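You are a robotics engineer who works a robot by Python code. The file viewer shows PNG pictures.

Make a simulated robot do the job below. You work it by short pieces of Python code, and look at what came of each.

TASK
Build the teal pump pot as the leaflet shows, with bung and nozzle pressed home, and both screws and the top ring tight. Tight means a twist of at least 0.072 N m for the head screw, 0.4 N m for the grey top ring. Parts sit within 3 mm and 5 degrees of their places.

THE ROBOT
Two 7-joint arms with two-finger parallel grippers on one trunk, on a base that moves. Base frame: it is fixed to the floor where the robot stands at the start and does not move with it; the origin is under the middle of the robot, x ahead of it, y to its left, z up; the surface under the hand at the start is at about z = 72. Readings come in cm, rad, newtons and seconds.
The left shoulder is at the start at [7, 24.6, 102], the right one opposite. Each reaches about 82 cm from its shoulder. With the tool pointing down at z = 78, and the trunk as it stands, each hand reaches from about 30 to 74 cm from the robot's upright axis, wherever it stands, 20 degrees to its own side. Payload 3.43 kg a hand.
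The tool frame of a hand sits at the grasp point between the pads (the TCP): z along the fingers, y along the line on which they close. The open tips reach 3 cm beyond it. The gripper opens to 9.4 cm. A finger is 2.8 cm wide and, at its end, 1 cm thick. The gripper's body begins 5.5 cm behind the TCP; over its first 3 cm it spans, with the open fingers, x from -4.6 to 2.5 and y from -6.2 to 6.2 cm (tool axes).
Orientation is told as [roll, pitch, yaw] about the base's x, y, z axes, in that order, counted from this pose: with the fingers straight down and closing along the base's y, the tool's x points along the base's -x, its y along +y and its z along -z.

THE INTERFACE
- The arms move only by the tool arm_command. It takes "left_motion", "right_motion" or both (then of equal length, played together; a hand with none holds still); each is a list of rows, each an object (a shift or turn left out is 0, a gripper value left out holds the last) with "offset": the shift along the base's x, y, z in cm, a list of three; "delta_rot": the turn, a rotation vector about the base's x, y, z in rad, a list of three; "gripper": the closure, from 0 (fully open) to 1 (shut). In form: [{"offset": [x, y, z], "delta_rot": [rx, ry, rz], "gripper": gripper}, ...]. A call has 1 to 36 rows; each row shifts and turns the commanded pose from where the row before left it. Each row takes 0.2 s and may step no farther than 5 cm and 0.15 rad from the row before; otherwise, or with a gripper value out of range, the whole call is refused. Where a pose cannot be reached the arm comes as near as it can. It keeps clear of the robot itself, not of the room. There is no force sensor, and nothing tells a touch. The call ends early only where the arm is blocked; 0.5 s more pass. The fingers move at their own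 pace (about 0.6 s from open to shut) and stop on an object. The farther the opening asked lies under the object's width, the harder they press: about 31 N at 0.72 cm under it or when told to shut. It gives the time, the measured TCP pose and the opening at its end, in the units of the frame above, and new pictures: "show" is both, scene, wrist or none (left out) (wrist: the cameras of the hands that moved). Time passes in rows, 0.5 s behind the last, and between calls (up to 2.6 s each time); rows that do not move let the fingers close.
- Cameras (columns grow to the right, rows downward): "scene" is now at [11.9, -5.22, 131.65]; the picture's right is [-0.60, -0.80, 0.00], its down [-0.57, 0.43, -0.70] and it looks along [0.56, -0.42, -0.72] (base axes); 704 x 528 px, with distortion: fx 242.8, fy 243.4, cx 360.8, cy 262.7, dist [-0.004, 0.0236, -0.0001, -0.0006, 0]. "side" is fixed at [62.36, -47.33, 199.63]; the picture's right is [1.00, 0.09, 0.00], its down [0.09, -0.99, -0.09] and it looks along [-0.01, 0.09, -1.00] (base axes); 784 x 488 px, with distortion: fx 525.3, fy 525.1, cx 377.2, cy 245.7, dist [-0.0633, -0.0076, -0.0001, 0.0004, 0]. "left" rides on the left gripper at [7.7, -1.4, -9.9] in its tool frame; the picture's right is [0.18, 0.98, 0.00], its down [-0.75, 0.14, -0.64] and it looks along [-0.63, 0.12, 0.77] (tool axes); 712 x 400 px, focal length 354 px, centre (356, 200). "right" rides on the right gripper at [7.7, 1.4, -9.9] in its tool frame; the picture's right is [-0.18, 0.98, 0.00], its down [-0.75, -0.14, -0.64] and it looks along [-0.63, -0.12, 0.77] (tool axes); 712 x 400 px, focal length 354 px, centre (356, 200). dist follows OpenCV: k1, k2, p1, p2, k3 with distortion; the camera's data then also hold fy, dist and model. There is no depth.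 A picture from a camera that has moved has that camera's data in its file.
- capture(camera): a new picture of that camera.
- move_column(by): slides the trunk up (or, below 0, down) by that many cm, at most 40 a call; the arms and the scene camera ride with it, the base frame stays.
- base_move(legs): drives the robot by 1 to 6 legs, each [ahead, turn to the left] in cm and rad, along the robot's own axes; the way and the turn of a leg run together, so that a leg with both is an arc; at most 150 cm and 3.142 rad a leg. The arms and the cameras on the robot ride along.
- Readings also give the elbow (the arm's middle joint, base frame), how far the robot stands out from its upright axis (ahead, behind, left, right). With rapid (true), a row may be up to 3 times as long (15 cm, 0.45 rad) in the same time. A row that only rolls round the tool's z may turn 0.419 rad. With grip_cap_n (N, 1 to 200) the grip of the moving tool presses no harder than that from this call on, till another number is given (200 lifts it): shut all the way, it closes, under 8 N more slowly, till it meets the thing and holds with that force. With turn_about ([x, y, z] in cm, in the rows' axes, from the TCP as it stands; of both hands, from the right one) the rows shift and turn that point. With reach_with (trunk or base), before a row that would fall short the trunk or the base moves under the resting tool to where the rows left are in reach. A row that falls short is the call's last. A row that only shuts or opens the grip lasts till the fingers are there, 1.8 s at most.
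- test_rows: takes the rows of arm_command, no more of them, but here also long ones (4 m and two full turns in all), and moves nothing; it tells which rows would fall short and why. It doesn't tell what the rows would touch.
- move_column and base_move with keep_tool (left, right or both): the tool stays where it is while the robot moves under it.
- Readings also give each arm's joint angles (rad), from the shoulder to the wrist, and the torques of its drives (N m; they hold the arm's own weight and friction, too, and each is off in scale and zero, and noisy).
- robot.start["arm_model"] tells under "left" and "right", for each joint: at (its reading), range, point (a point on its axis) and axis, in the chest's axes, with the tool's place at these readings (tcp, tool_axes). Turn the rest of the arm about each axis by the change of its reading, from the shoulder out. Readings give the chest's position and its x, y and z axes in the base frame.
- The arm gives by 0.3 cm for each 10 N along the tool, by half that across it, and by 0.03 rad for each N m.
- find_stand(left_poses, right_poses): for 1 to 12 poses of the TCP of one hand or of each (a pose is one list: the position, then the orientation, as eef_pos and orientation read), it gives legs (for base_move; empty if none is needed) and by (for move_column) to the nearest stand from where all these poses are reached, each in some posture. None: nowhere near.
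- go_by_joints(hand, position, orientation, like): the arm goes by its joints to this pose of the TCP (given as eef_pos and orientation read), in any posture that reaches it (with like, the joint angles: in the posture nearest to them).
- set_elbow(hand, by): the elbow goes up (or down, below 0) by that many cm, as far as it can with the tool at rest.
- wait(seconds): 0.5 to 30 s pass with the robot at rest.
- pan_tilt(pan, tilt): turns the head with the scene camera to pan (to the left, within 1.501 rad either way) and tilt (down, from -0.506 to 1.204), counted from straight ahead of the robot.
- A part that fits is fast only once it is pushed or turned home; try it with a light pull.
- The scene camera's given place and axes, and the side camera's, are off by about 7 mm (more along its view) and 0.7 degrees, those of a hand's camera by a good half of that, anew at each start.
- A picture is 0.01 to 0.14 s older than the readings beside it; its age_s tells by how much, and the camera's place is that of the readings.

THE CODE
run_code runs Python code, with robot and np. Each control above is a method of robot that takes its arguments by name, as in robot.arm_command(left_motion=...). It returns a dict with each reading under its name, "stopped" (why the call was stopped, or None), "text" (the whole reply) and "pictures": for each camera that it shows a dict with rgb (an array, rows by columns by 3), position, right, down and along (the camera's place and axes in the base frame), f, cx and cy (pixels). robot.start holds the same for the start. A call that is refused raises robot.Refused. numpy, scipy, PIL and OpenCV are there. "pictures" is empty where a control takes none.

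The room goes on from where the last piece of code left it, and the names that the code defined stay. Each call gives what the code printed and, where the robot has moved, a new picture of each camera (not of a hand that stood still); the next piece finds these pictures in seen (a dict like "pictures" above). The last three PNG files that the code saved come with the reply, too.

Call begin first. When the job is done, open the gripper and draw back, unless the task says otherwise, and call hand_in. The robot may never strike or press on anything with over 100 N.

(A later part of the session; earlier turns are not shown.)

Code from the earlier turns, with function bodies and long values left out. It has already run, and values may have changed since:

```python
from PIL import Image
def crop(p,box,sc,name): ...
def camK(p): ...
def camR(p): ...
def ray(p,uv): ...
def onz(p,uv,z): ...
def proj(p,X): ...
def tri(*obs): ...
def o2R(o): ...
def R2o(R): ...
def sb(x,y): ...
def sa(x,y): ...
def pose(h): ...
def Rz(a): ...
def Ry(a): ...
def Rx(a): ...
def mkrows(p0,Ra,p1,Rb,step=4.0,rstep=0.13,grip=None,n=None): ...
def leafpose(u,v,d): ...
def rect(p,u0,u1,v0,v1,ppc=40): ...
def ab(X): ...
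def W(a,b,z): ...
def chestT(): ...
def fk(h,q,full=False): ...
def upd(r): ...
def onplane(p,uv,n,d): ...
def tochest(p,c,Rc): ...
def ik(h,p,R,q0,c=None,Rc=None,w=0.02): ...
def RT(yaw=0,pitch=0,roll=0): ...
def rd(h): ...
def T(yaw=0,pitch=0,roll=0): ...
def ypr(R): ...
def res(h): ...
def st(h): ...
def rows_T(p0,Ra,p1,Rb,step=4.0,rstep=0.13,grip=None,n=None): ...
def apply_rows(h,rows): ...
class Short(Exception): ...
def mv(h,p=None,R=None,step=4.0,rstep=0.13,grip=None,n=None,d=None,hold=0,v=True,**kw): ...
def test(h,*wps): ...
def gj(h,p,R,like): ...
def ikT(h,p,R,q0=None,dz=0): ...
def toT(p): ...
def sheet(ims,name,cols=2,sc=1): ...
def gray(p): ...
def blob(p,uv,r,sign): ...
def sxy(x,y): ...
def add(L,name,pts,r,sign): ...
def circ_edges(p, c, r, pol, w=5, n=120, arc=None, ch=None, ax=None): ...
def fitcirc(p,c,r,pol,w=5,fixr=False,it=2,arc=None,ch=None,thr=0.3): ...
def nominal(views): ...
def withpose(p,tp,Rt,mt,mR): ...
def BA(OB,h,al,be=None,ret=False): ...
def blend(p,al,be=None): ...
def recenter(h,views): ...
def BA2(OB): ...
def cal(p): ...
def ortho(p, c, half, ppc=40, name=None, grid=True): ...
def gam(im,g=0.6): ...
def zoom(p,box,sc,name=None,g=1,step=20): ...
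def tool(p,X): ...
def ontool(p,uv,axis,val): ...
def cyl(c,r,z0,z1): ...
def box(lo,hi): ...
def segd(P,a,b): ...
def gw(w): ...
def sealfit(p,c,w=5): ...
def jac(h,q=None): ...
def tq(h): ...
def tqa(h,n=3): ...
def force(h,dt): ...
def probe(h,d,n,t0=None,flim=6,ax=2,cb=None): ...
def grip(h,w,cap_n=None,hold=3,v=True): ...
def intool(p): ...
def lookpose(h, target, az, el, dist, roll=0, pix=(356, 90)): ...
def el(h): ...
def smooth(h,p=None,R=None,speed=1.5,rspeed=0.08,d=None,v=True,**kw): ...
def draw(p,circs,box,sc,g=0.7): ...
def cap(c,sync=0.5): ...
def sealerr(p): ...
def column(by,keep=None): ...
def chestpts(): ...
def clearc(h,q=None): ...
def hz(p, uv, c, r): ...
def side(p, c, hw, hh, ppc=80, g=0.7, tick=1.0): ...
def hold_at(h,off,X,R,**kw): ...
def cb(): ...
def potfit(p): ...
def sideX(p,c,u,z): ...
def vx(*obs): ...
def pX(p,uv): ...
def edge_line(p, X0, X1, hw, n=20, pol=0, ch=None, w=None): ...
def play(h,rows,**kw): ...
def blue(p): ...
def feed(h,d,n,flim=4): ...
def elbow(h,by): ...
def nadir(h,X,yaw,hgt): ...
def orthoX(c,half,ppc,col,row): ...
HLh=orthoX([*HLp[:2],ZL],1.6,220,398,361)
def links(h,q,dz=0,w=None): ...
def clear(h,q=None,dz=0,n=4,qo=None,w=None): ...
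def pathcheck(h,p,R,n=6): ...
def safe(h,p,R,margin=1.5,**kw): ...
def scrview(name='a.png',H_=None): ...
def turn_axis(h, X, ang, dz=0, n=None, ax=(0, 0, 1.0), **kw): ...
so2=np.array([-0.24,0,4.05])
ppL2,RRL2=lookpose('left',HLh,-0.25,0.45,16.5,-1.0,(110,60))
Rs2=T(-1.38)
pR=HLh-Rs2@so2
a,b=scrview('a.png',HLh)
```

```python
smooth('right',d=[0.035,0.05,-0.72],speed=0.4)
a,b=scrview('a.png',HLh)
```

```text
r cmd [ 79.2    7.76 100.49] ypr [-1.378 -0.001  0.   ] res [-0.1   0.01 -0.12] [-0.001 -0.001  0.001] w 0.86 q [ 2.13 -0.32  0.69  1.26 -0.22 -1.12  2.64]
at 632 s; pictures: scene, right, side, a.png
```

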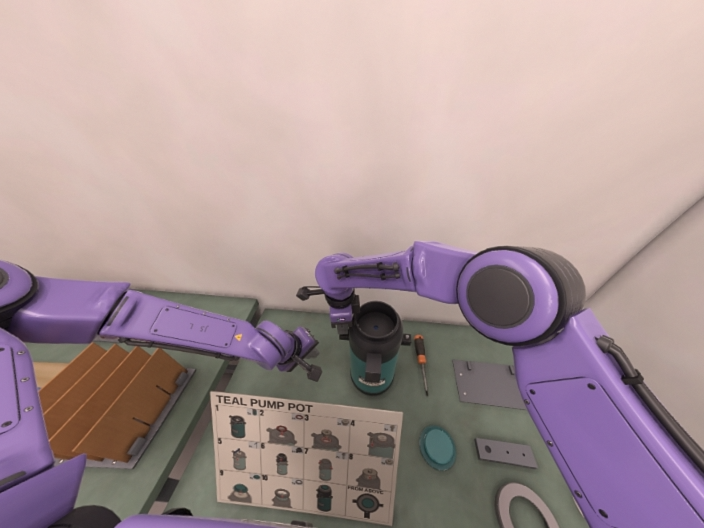

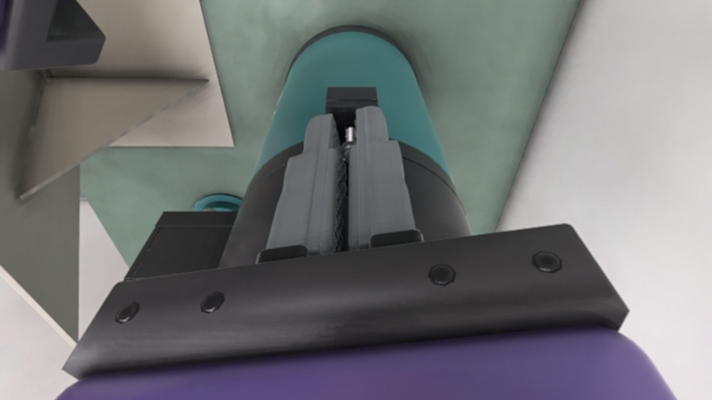

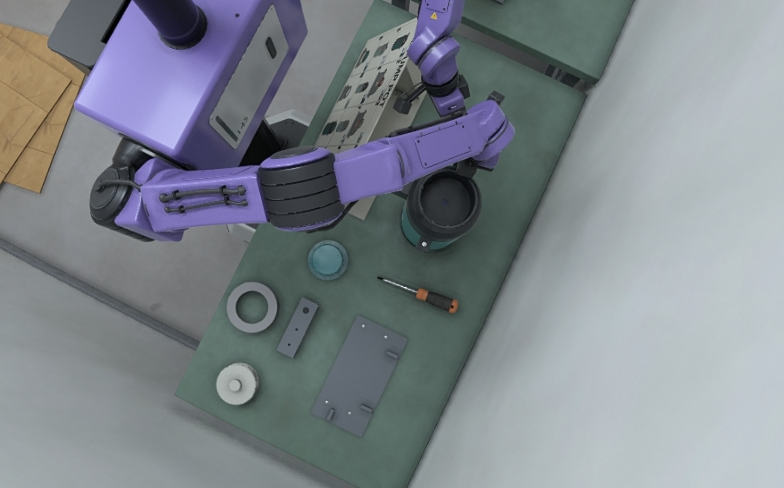

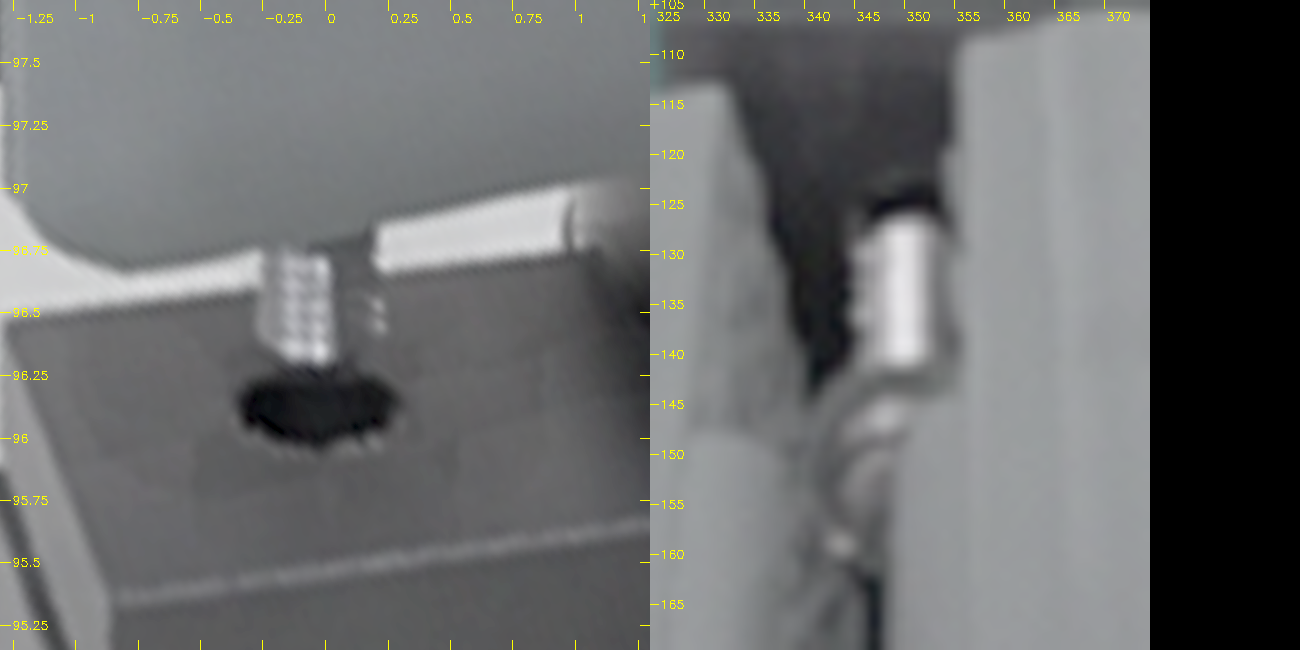

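```python
mv('right',d=[0,0.05,0],hold=1)
t0=tqa('right',4).mean(0)
F=probe('right',[0,0,-0.1],9,t0=t0,flim=4)
a,b=scrview('a.png',HLh)
```

```text
r cmd [ 79.2    7.81 100.49] ypr [-1.378 -0.001  0.   ] res [-0.18 -0.04 -0.03] [-0.001 -0.001  0.001] w 0.86 q [ 2.13 -0.33  0.69  1.26 -0.22 -1.12  2.64]
[ 79.2    7.81 100.39] res [-0.06 -0.08 -0.1 ] F [ 0.8  0.6 -1. ] [-0.16 -0.35 -0.18 -0.2  -0.05  0.12 -0.01] 
[ 79.2    7.81 100.29] res [-0.06 -0.08 -0.01] F [ 0.   0.2 -0.2] [ 0.16 -0.29 -0.1   0.2   0.01  0.06  0.03] 
[ 79.2    7.81 100.19] res [ 0.02 -0.06 -0.08] F [ 0.6  0.6 -1.2] [-0.09 -0.56 -0.22  0.05 -0.06  0.12 -0.02] 
[ 79.2    7.81 100.09] res [-0.21 -0.13 -0.06] F [ 0.5  0.3 -0.8] [-0.05 -0.38 -0.23 -0.01 -0.03  0.08  0.01] 
[79.2   7.81 99.99] res [-0.05  0.07 -0.01] F [ 0.5  0.6 -0.8] [-0.09 -0.42 -0.11 -0.09 -0.    0.12 -0.01] 
[79.2   7.81 99.89] res [-0.18  0.08 -0.03] F [ 0.1  0.5 -0.9] [ 0.13 -0.74 -0.02  0.45 -0.08  0.12  0.04] 
[79.2   7.81 99.79] res [-0.03  0.09 -0.12] F [ 0.4  0.8 -1. ] [-0.13 -0.68 -0.01 -0.03 -0.02  0.12  0.01] 
[79.2   7.81 99.69] res [-0.12 -0.1  -0.04] F [ 0.8  1.  -1. ] [-0.01 -0.76 -0.19 -0.29 -0.01  0.16 -0.02] 
[79.2   7.81 99.59] res [-0.11 -0.09  0.06] F [-0.3  0.5  0.1] [ 0.38 -0.6   0.12  0.3   0.01  0.1   0.04]
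at 638 s; pictures: scene, right, side, a.png
```

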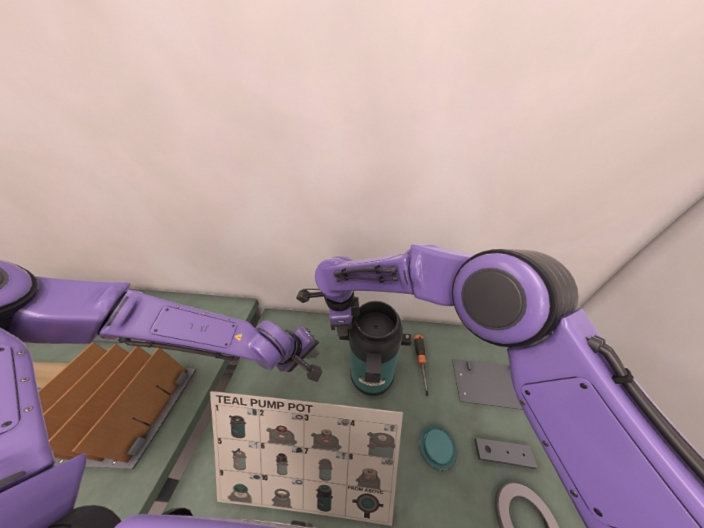

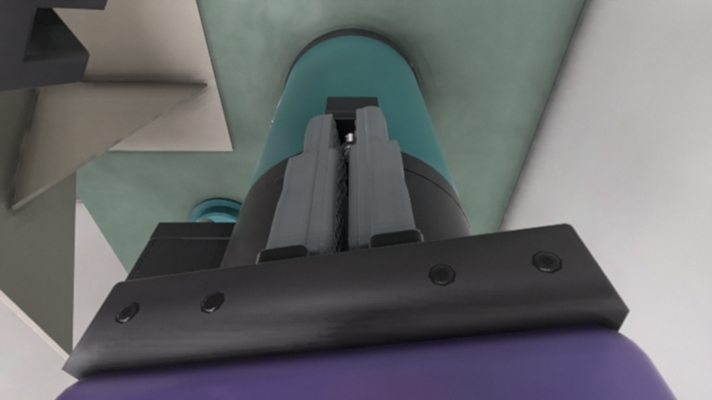

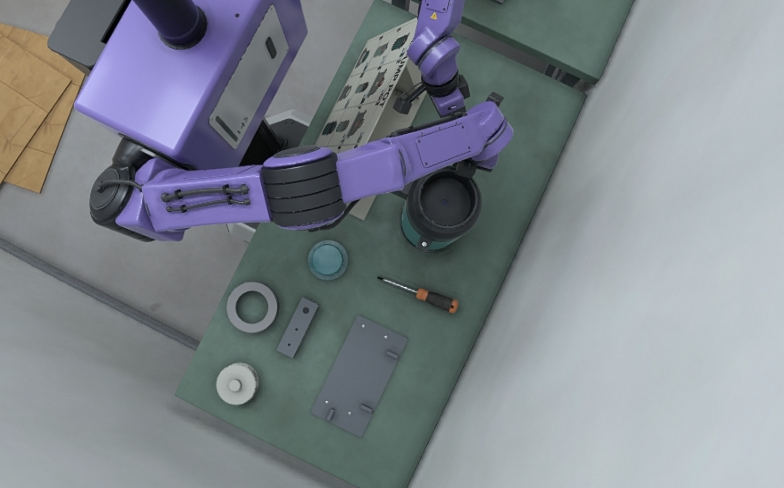

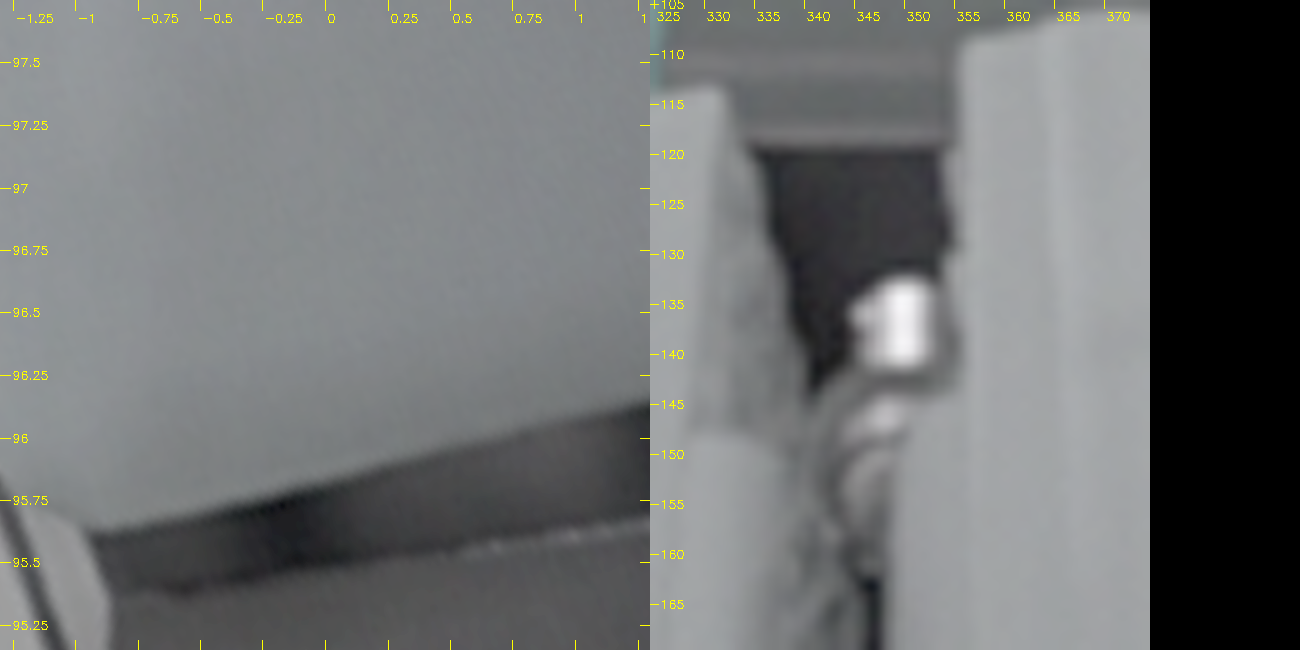

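```python
F=probe('right',[0,0,-0.09],4,t0=t0,flim=3.5)
a,b=scrview('b.png',HLh)
if F[2]>-3.5:
    grip('right',1.4,hold=5)
    smooth('right',d=[0,0,1.2],speed=0.4)
    smooth('right',d=[0,0.6,1.5],speed=0.8)
    a=cap('left',0); b=cap('right'); V2=[a,b]
    sheet([side(a,HLh+[0,0,.5],1.3,1.3,250,g=.6,tick=.25),zoom(b,(315,85,385,155),9,g=.5,step=5)],'a.png',2)
```

```text
[79.2   7.81 99.5 ] res [-0.1   0.01 -0.17] F [ 0.5  0.7 -0.8] [-0.07 -0.5  -0.06 -0.2  -0.01  0.12  0.02] 
[79.2   7.81 99.41] res [-0.04  0.01 -0.05] F [-0.3  0.3 -0.7] [ 0.14 -0.69 -0.15  0.7   0.03  0.1   0.02] 
[79.2   7.81 99.32] res [-0.04  0.01  0.03] F [-0.2  0.3 -0.5] [-0.18 -0.57 -0.05 -0.05  0.08  0.   -0.06] 
[79.2   7.81 99.23] res [-0.15  0.11 -0.11] F [ 0.2  1.  -0.9] [-0.12 -0.67  0.26  0.18 -0.03  0.16 -0.01] 
r cmd [79.2   7.81 99.23] ypr [-1.378 -0.001  0.   ] res [-0.12  0.13 -0.13] [-0.001 -0.001  0.001] w 1.43 q [ 2.1  -0.34  0.67  1.25 -0.23 -1.1   2.63]
r cmd [ 79.2    7.81 100.43] ypr [-1.378 -0.001  0.   ] res [-0.04 -0.02  0.09] [-0.001 -0.001  0.001] w 1.43 q [ 2.13 -0.33  0.68  1.26 -0.21 -1.12  2.63]
r cmd [ 79.2    8.41 101.93] ypr [-1.378 -0.001  0.   ] res [-0.13  0.05 -0.12] [-0.001 -0.001  0.001] w 1.43 q [ 2.15 -0.34  0.7   1.24 -0.18 -1.16  2.64]
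at 644 s; pictures: scene, right, side, b.png, a.png
```

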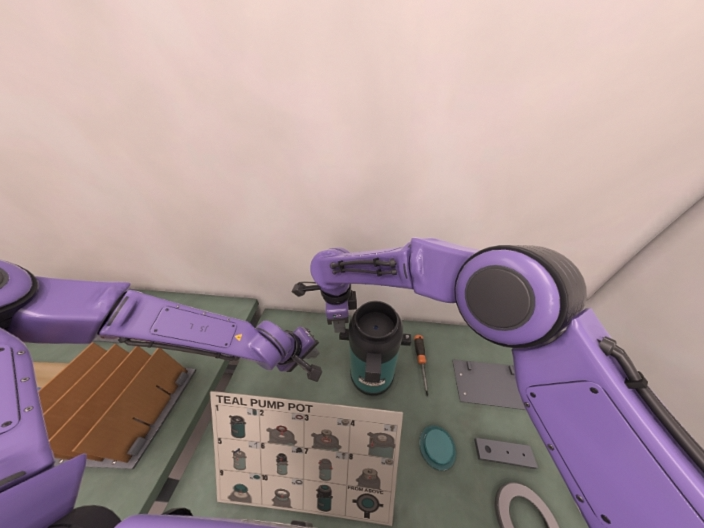

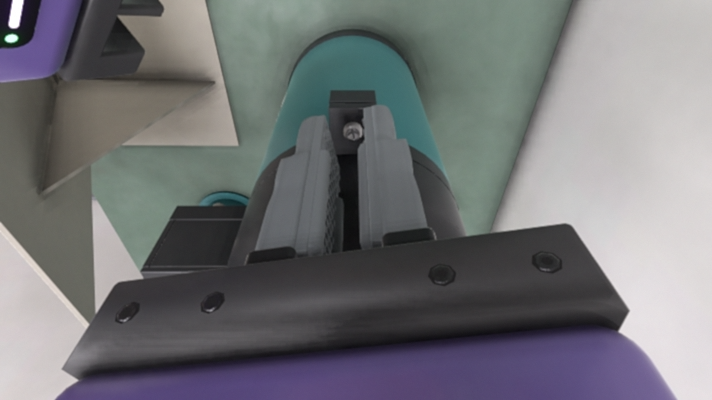

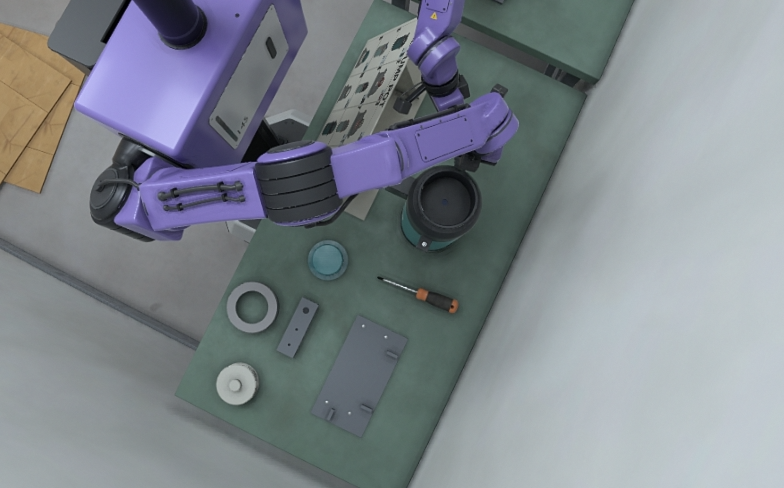

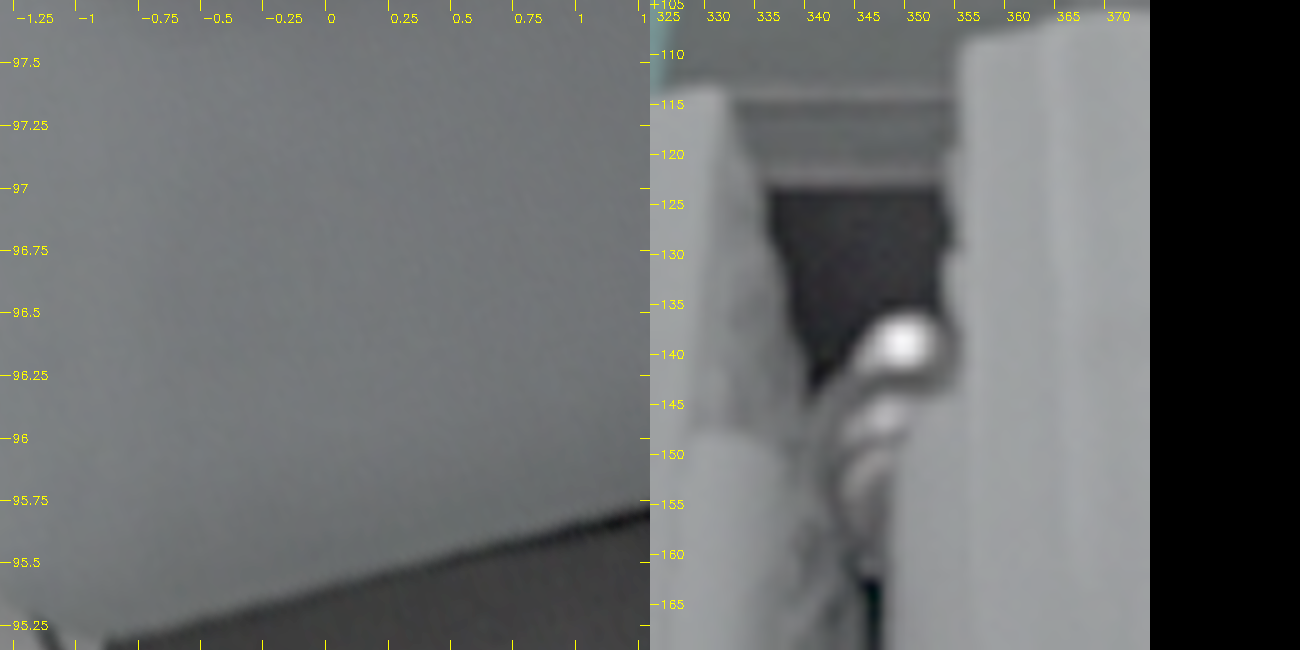

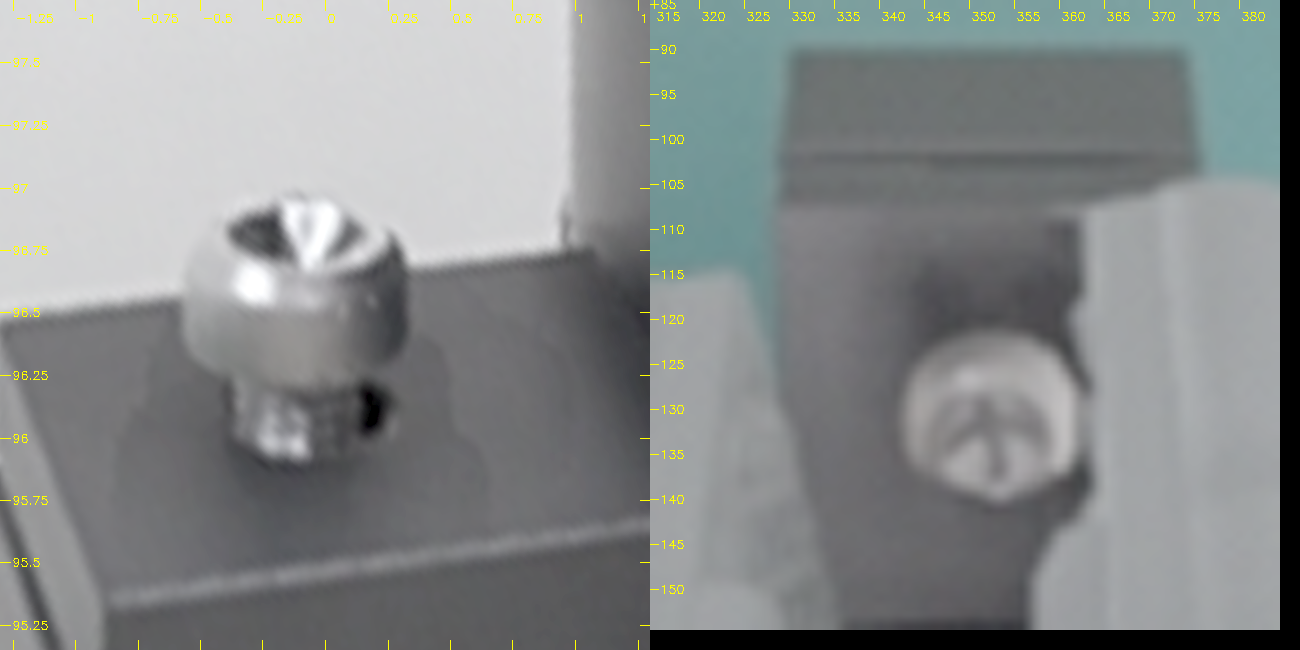

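```python
smooth('right',d=[0,1.0,4],speed=1.5)
smooth('right',(79.2,9,111.5),speed=2.5)
grip('right',6,cap_n=200)
b=cap('right'); V2.append(b)
safe('right',(78,-14,111.5),T(-1.0))
safe('right',(80,-24,104),T(0.3))
safe('right',(84,-22,90),T(1.57))
b=cap('right'); D1=b
Image.fromarray(ortho(b,(83,-19,73.4),12,40)).save('a.png')
```

```text
r cmd [ 79.15   9.46 105.86] ypr [-1.378 -0.001  0.001] res [-0.21 -0.09 -0.07] [-0.001 -0.001  0.001] w 1.43 q [ 2.21 -0.33  0.75  1.22 -0.14 -1.26  2.68]
r cmd [ 79.2   9.  111.5] ypr [-1.378 -0.001  0.001] res [-0.18 -0.08 -0.05] [-0.001 -0.001  0.001] w 1.43 q [ 2.29 -0.28  0.81  1.21 -0.08 -1.39  2.71]
r cmd [ 79.2   9.  111.5] ypr [-1.378 -0.001  0.001] res [-0.17 -0.05 -0.05] [-0.001 -0.001  0.001] w 6.02 q [ 2.29 -0.28  0.81  1.21 -0.08 -1.39  2.71]
r cmd [ 78.  -14.  111.5] ypr [-1.  0.  0.] res [0.07 0.09 0.04] [-0.001 -0.004 -0.003] w 6.02 q [ 2.49  0.37  0.66  1.83 -0.41 -1.24  2.17]
   path ((4.1, 'f2', 'pot'), 0.17, 0.0) now [(6.5, 'f1', 'pot'), (9.8, 'f2', 'pot')] [ 56.1 -34.7 145.1]
r cmd [ 80. -24. 104.] ypr [0.3 0.  0. ] res [ 0.08 -0.23  0.05] [0.003 0.002 0.004] w 6.02 q [ 2.19  0.77  0.77  1.83 -0.82 -1.37  0.89]
   path ((6.4, 'f1', 'pot'), 0.17, 0.0) now [(10.0, 'f1', 'pot'), (13.1, 'rail', 'pot')] [ 56.7 -44.5 135.5]
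r cmd [ 84. -22.  90.] ypr [1.57 0.   0.  ] res [ 0.05 -0.21 -0.05] [-0.001  0.002 -0.002] w 6.02 q [ 1.69  0.64  0.97  1.53 -1.1  -1.24 -0.4 ]
   path ((6.9, 'conn', 'pot'), 1.0, 0.0) now [(7.0, 'conn', 'pot'), (8.6, 'rail', 'pot')] [ 62.3 -41.3 125.2]
at 654 s; pictures: scene, right, side, a.png
```

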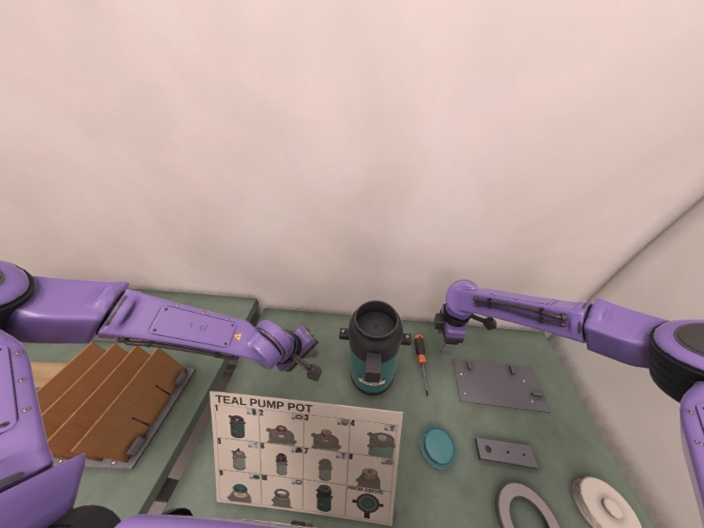

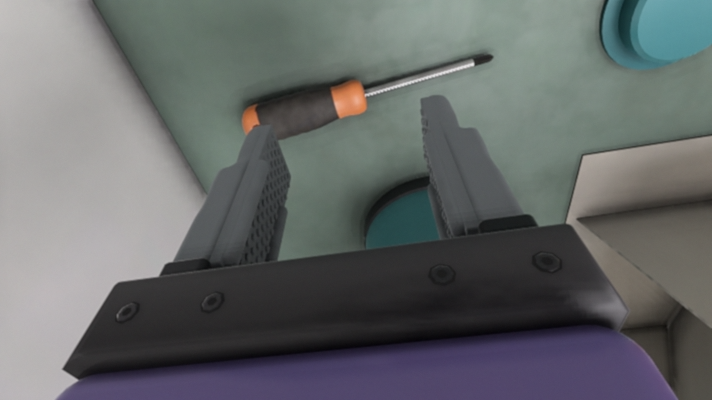

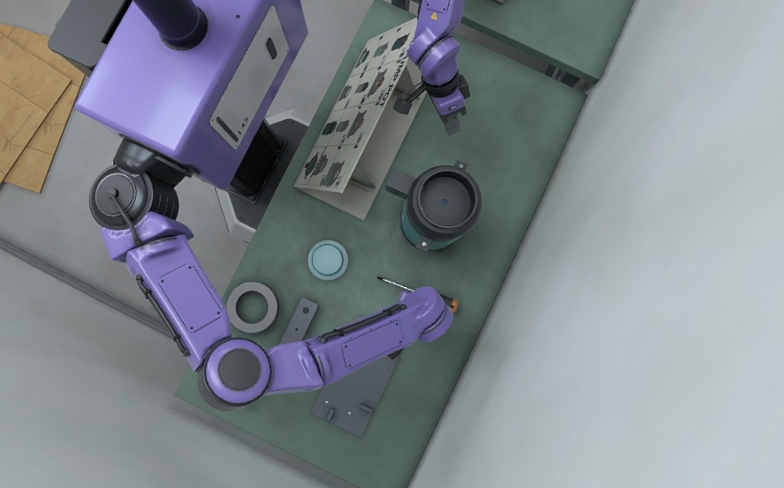

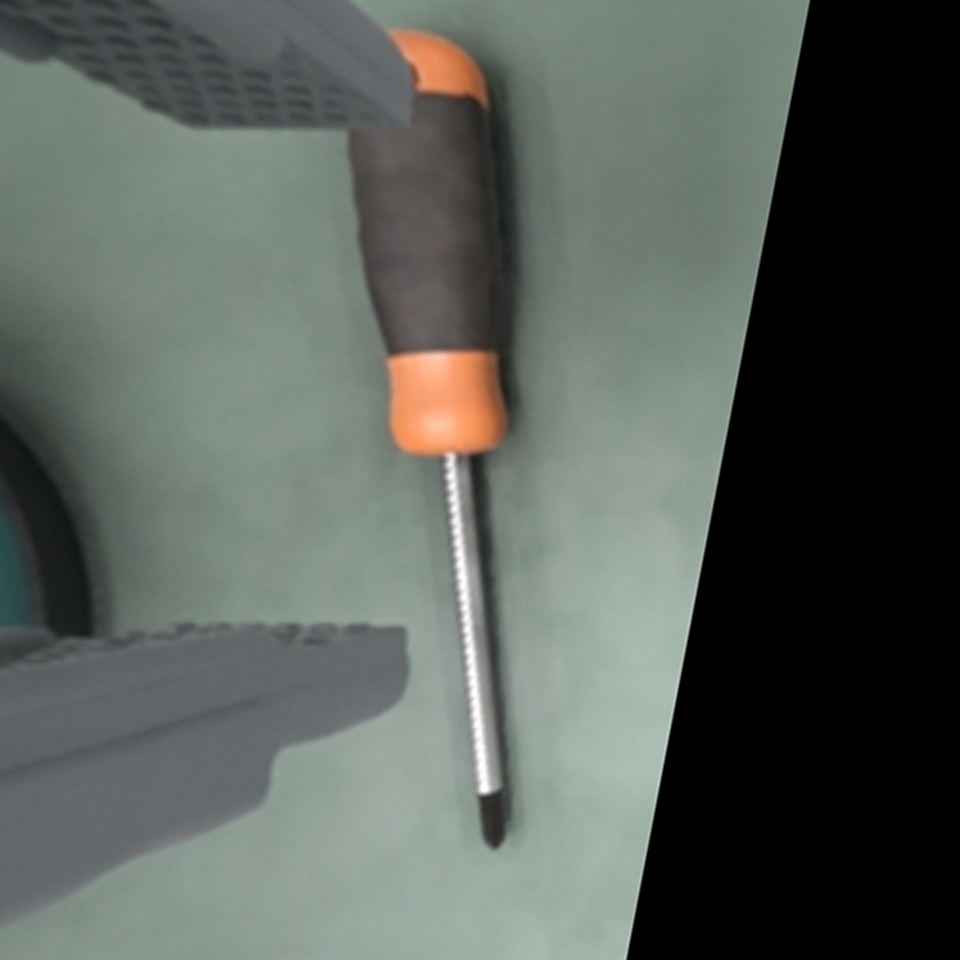

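```python
grip('right',9.4)
safe('right',(83,-27,80.5),T(1.57,-0.25))
b=cap('right'); D2=b
Image.fromarray(gam(b['rgb'],.8)).save('b.png')
sheet([zoom(D1,(230,30,510,150),5),zoom(D2,(170,60,580,220),4)],'a.png',1)
```

```text
r cmd [ 84.   -22.1   89.96] ypr [1.568 0.001 0.001] res [ 0.03 -0.12  0.02] [-0.    -0.001 -0.   ] w 9.41 q [ 1.69  0.64  0.97  1.53 -1.1  -1.23 -0.4 ]
r cmd [ 83.  -27.   80.5] ypr [ 1.57 -0.25 -0.  ] res [ 0.13 -0.24  0.22] [0.002 0.001 0.   ] w 9.41 q [ 1.37  0.78  1.09  1.34 -1.04 -0.95 -0.91]
   path ((5.1, 'f2', 'table'), 1.0, 0.0) now [(5.3, 'f1', 'table'), (5.3, 'f2', 'table')] [ 58.9 -44.4 118.7]
at 657 s; pictures: scene, right, side, b.png, a.png
```

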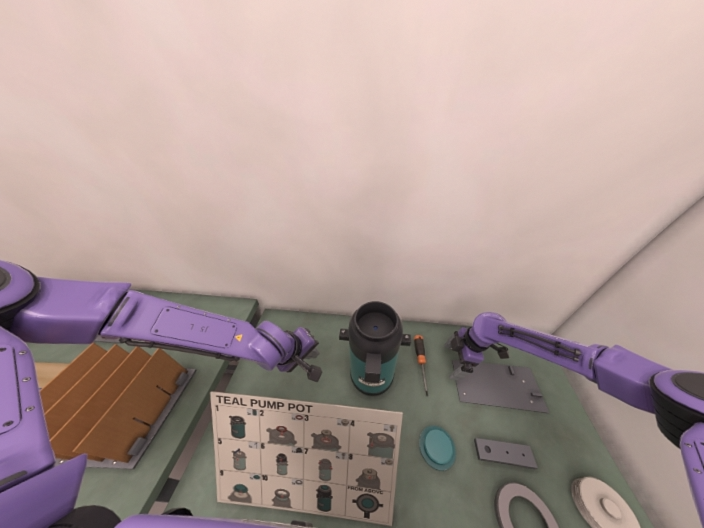

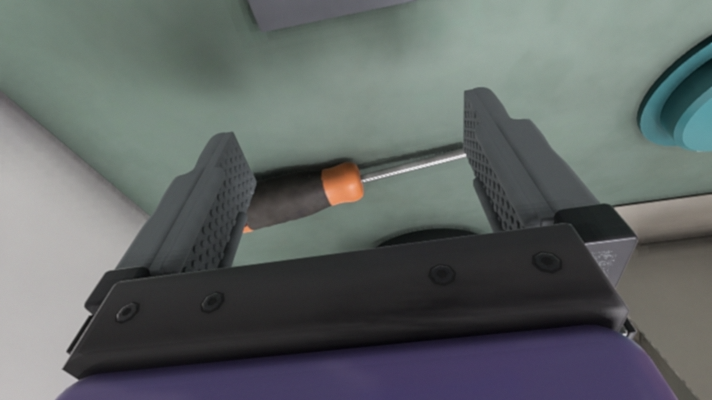

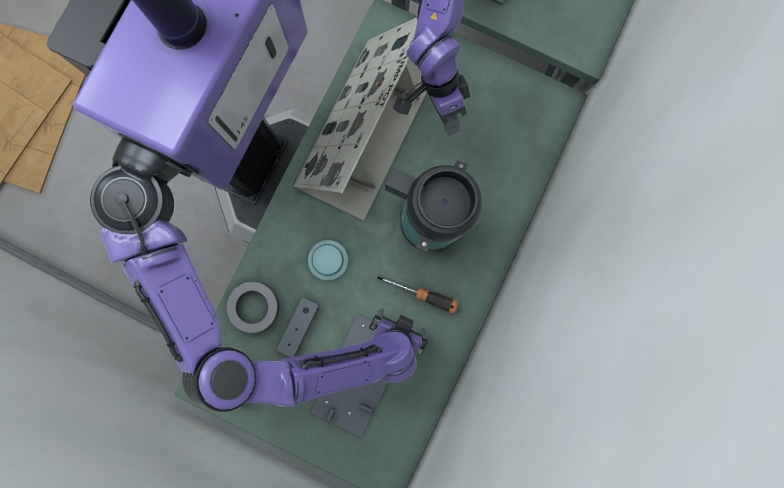

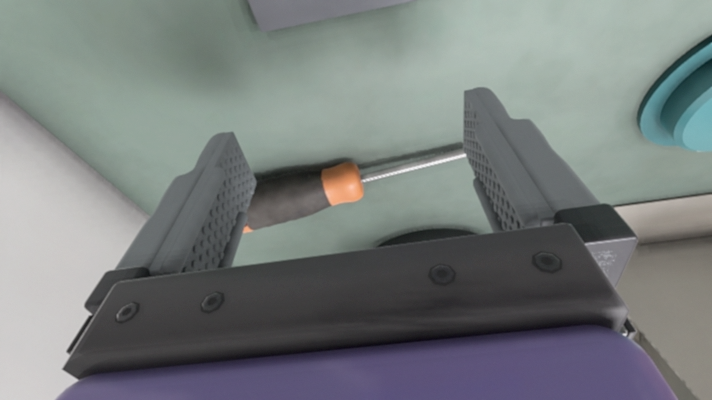

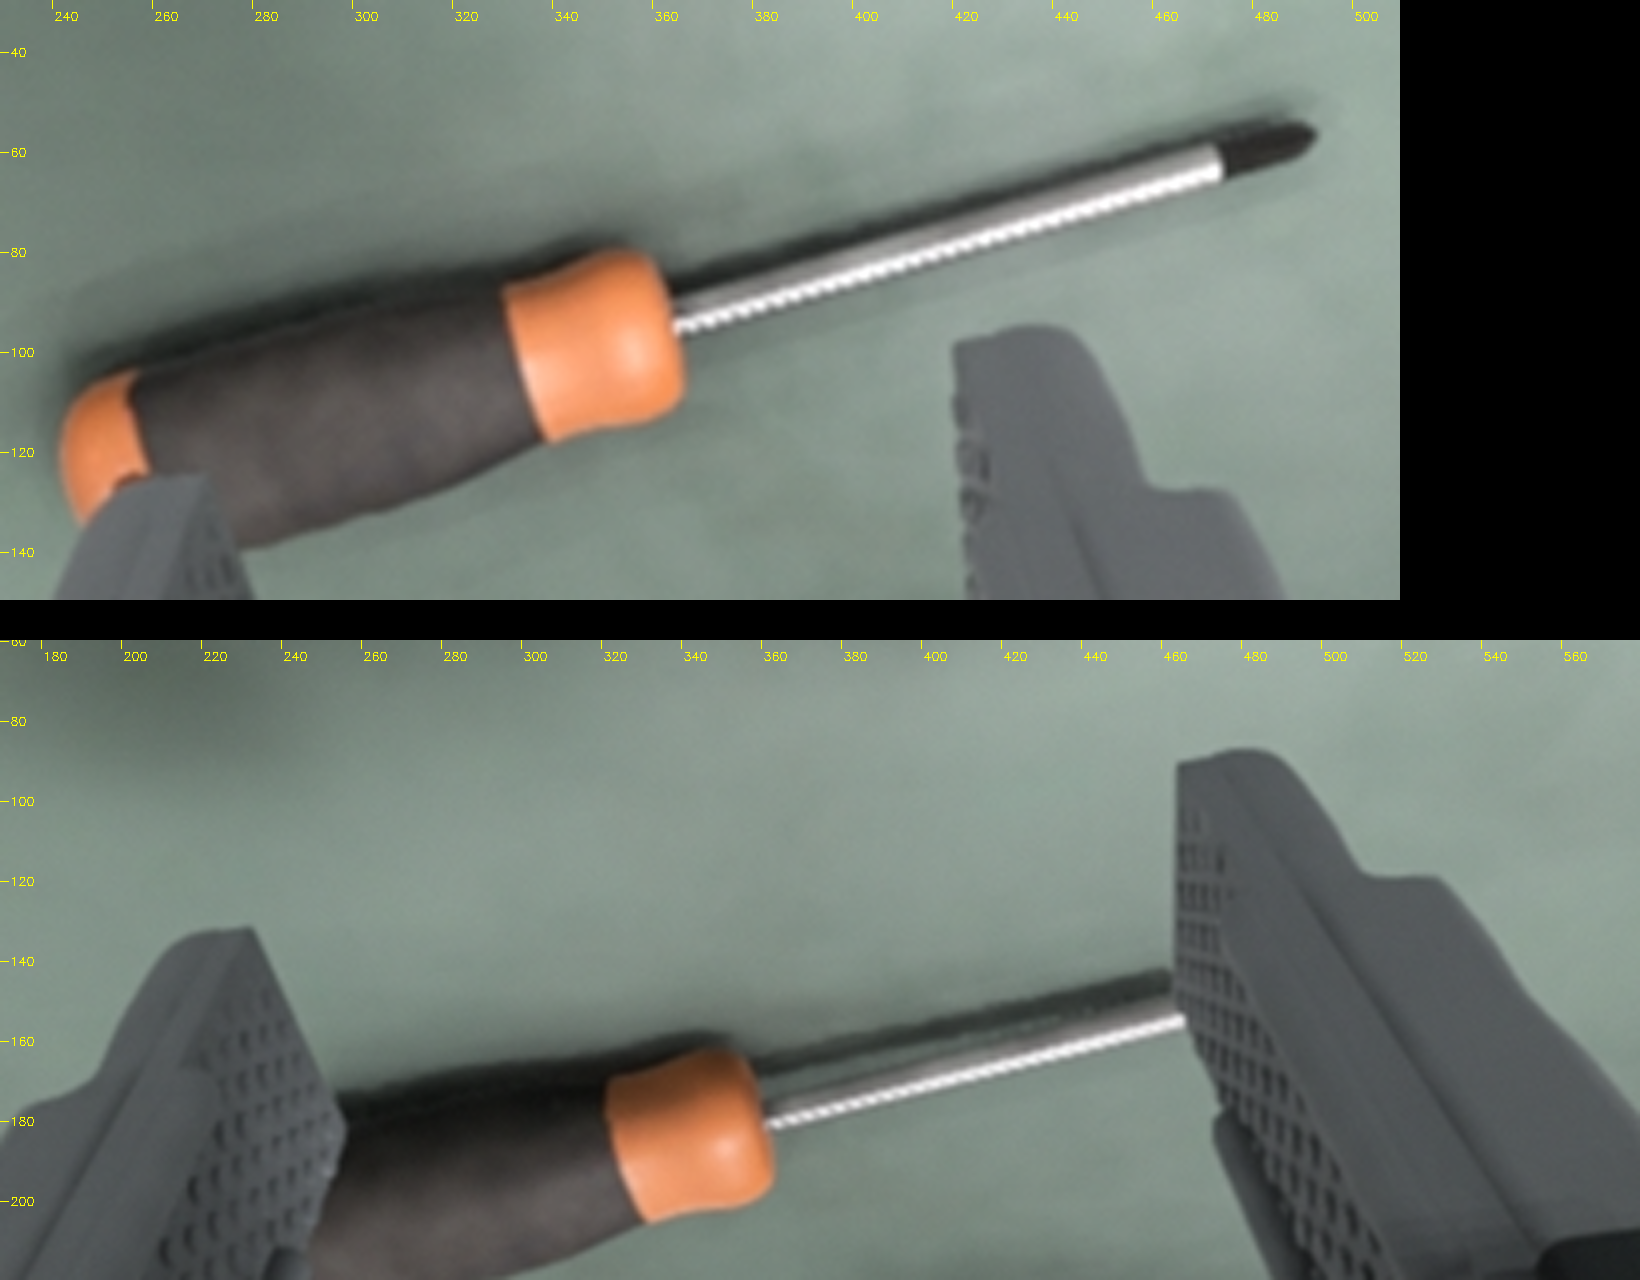

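```python
def plane_of(p,u1,u2):
    n=np.cross(ray(p,u1),ray(p,u2)); n/=np.linalg.norm(n); return n,n@p['position']
def line2(A,B):
    d=np.cross(A[0],B[0]); d/=np.linalg.norm(d)
    X=np.linalg.lstsq(np.stack([A[0],B[0]]),[A[1],B[1]],rcond=None)[0]; return X,d
def online(p,uv,X,d):
    v=ray(p,uv); s=np.linalg.lstsq(np.stack([d,-v],1),p['position']-X,rcond=None)[0]; return X+s[0]*d
A=plane_of(D1,(365,93),(473.5,61.7)); B=plane_of(D2,(361,179),(464,152.5))
X,d=line2(A,B); print(d)
for nm,uv in [('tip',(493,56.3)),('black',(473.5,61.7)),('front',(364,93.5)),('collar',(335,102.5)),('butt',(242,126))]:
    print(nm,online(D1,uv,X,d))
print(tri((D1,(335,102.5)),(D2,(326.5,187.5))))
DRV0=(online(D1,(493,56.3),X,d),online(D1,(242,126),X,d))
```

```text
[0.995 0.074 0.064]
tip [ 73.542 -19.111  72.662]
black [ 75.021 -19.     72.758]
front [ 83.685 -18.353  73.318]
collar [ 86.093 -18.173  73.473]
butt [ 93.988 -17.584  73.984]
(array([ 86.175, -18.085,  73.395]), [array([-0.9,  0. ]), array([ 1.1, -0.1])])
at 657 s; pictures: none, as the robot has not moved
```

```python
RgD=T(0.074,-0.04)
GD=np.array([85.35,-18.23,73.43]); pgD=GD-RgD@np.array([0,0,1.9]); print(pgD)
safe('right',(84,-26,86),T(1.0))
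grip('right',5.5)
safe('right',pgD+[0,-2,8],RgD)
safe('right',pgD+[0,0,4.5],RgD)
b=cap('right')
Image.fromarray(ortho(b,(85.35,-18.23,73.43),10,40)).save('a.png')
```

```text
[ 85.274 -18.236  75.328]
r cmd [ 84. -26.  86.] ypr [1. 0. 0.] res [-0.15  0.12  0.  ] [ 0.    -0.009 -0.002] w 9.41 q [ 1.64  0.66  0.88  1.47 -1.14 -1.09  0.04]
   path ((6.0, 'f2', 'table'), 0.17, 0.0) now [(10.0, 'rail', 'pot'), (10.6, 'f1', 'table')] [ 61.6 -41.8 124.4]
r cmd [ 84. -26.  86.] ypr [1. 0. 0.] res [-0.14  0.09 -0.03] [-0.001 -0.008 -0.002] w 5.5 q [ 1.64  0.66  0.88  1.47 -1.14 -1.09  0.04]
r cmd [ 85.27 -20.24  83.33] ypr [ 0.074 -0.04   0.   ] res [0.08 0.17 0.02] [-0.006  0.002  0.002] w 5.5 q [ 1.65  0.42  0.76  1.35 -1.06 -0.95  0.99]
   path ((4.4, 'rail', 'pot'), 1.0, 0.0) now [(4.3, 'rail', 'pot'), (5.8, 'wrist', 'pot')] [ 64.7 -36.  124.1]
r cmd [ 85.27 -18.24  79.83] ypr [ 0.074 -0.04   0.   ] res [0.02 0.2  0.09] [-0.006  0.003  0.005] w 5.5 q [ 1.53  0.34  0.79  1.24 -1.09 -0.93  0.99]
   path ((2.9, 'wrist', 'pot'), 1.0, 0.0) now [(2.7, 'wrist', 'pot'), (3.9, 'fore', 'pot')] [ 65.1 -34.  120.9]
at 662 s; pictures: scene, right, side, a.png
```

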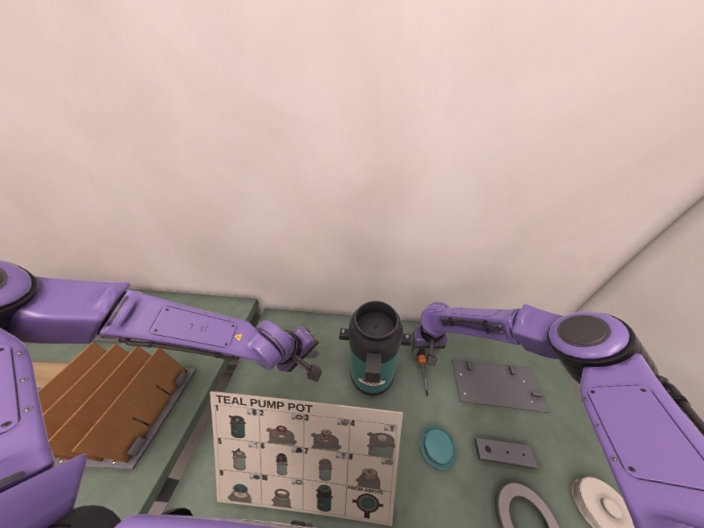

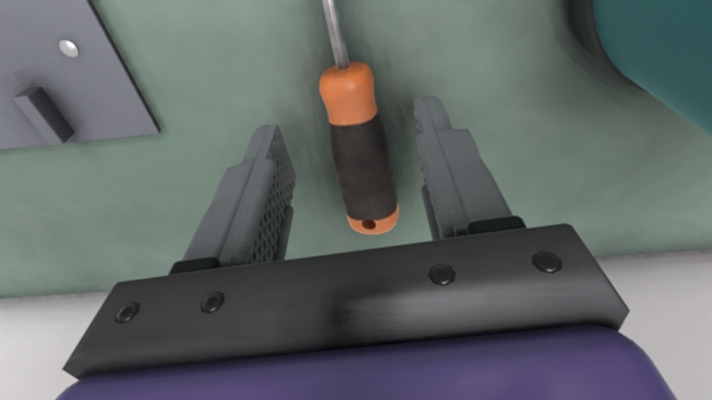

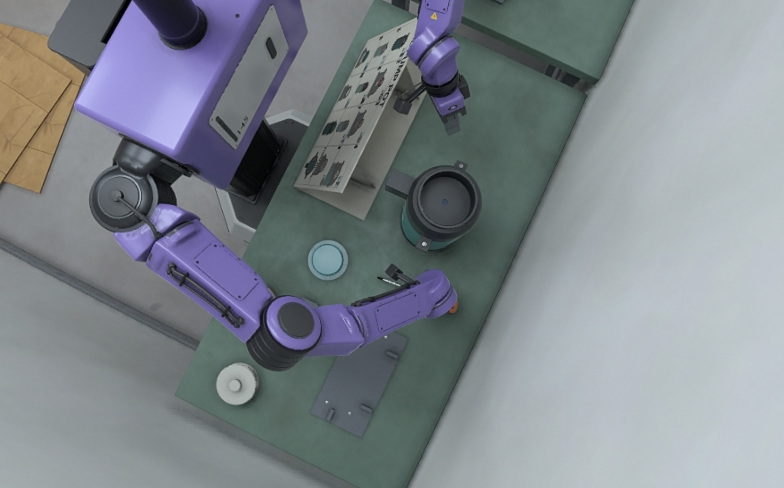

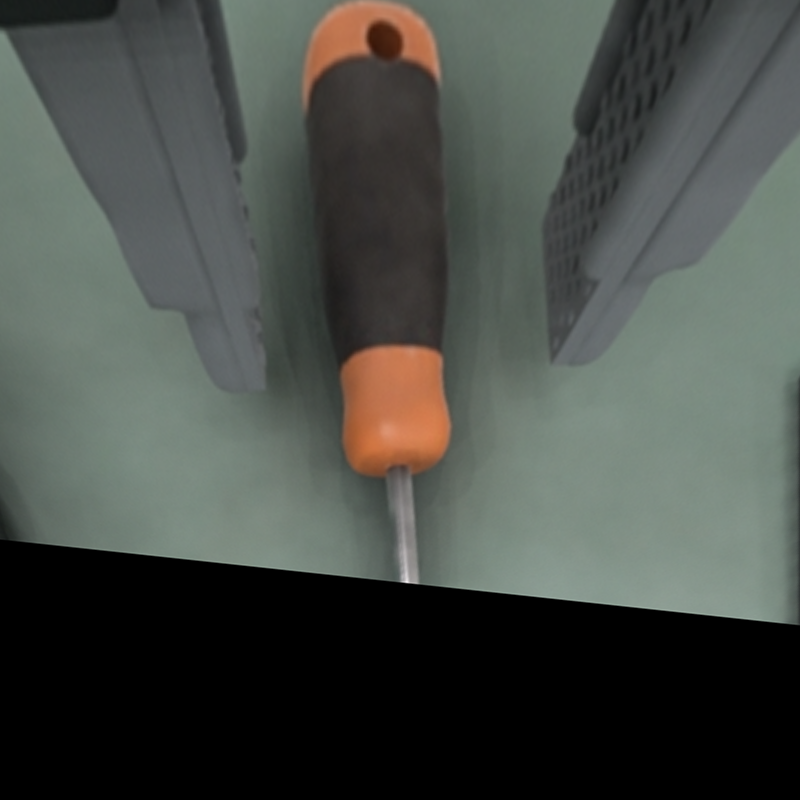

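```python
GD=np.array([85.4,-18.11,73.45]); RgD=T(0.072,-0.04,0.07); pgD=GD-RgD@np.array([0,0,1.75]); print(pgD, RgD[:,2])
w=pathcheck('right',pgD,RgD); print(w)
if RgD[1,2]>0 and w[0][0]>1.5:
    grip('right',4.4)
    smooth('right',pgD+[0,0,1],RgD,speed=1.2)
    b=cap('right')
    t0=tqa('right').mean(0)
    smooth('right',pgD,RgD,speed=0.5); print(force('right',tq('right')-t0), clear('right'))
    b=cap('right',0)
    Image.fromarray(ortho(b,GD,10,40)).save('a.png')
```

```text
[ 85.339 -18.237  75.194] [ 0.035  0.073 -0.997]
((-0.5, 'f2', 'table'), 1.0, 0.0)
at 662 s; pictures: none, as the robot has not moved
```

```python
pgD=GD-RgD@np.array([0,0,2.05]); print(pgD)
q,e,E=ikT('right',pgD,RgD); print(clear('right',q,n=6))
grip('right',4.2)
smooth('right',pgD+[0,0,1],RgD,speed=1.2)
b=cap('right')
t0=tqa('right').mean(0)
smooth('right',pgD,RgD,speed=0.5); print(force('right',tq('right')-t0), clear('right'))
b=cap('right',0)
Image.fromarray(ortho(b,GD,10,40)).save('a.png')
```

```text
[ 85.329 -18.259  75.493]
[(-0.2, 'f2', 'table'), (0.2, 'f1', 'table'), (3.7, 'wrist', 'pot'), (4.9, 'fore', 'pot'), (5.1, 'rail', 'pot'), (5.7, 'hand', 'pot')]
r cmd [ 85.36 -18.04  79.88] ypr [ 0.077 -0.038 -0.003] res [-0.09  0.    0.06] [-0.002 -0.008 -0.006] w 4.2 q [ 1.54  0.35  0.78  1.25 -1.11 -0.91  1.01]
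r cmd [ 85.33 -18.26  76.49] ypr [ 0.072 -0.04   0.07 ] res [ 0.07 -0.06 -0.01] [-0.003 -0.    -0.007] w 4.2 q [ 1.42  0.35  0.83  1.14 -1.07 -0.84  0.86]
r cmd [ 85.33 -18.26  75.49] ypr [ 0.072 -0.04   0.07 ] res [-0.19 -0.02 -0.  ] [-0.001 -0.001 -0.006] w 4.2 q [ 1.4   0.34  0.83  1.11 -1.06 -0.83  0.85]
[ 0.939  0.086 -1.694] [(-0.1, 'f2', 'table'), (0.3, 'f1', 'table'), (3.4, 'wrist', 'pot'), (4.6, 'fore', 'pot')]
at 667 s; pictures: scene, right, side, a.png
```

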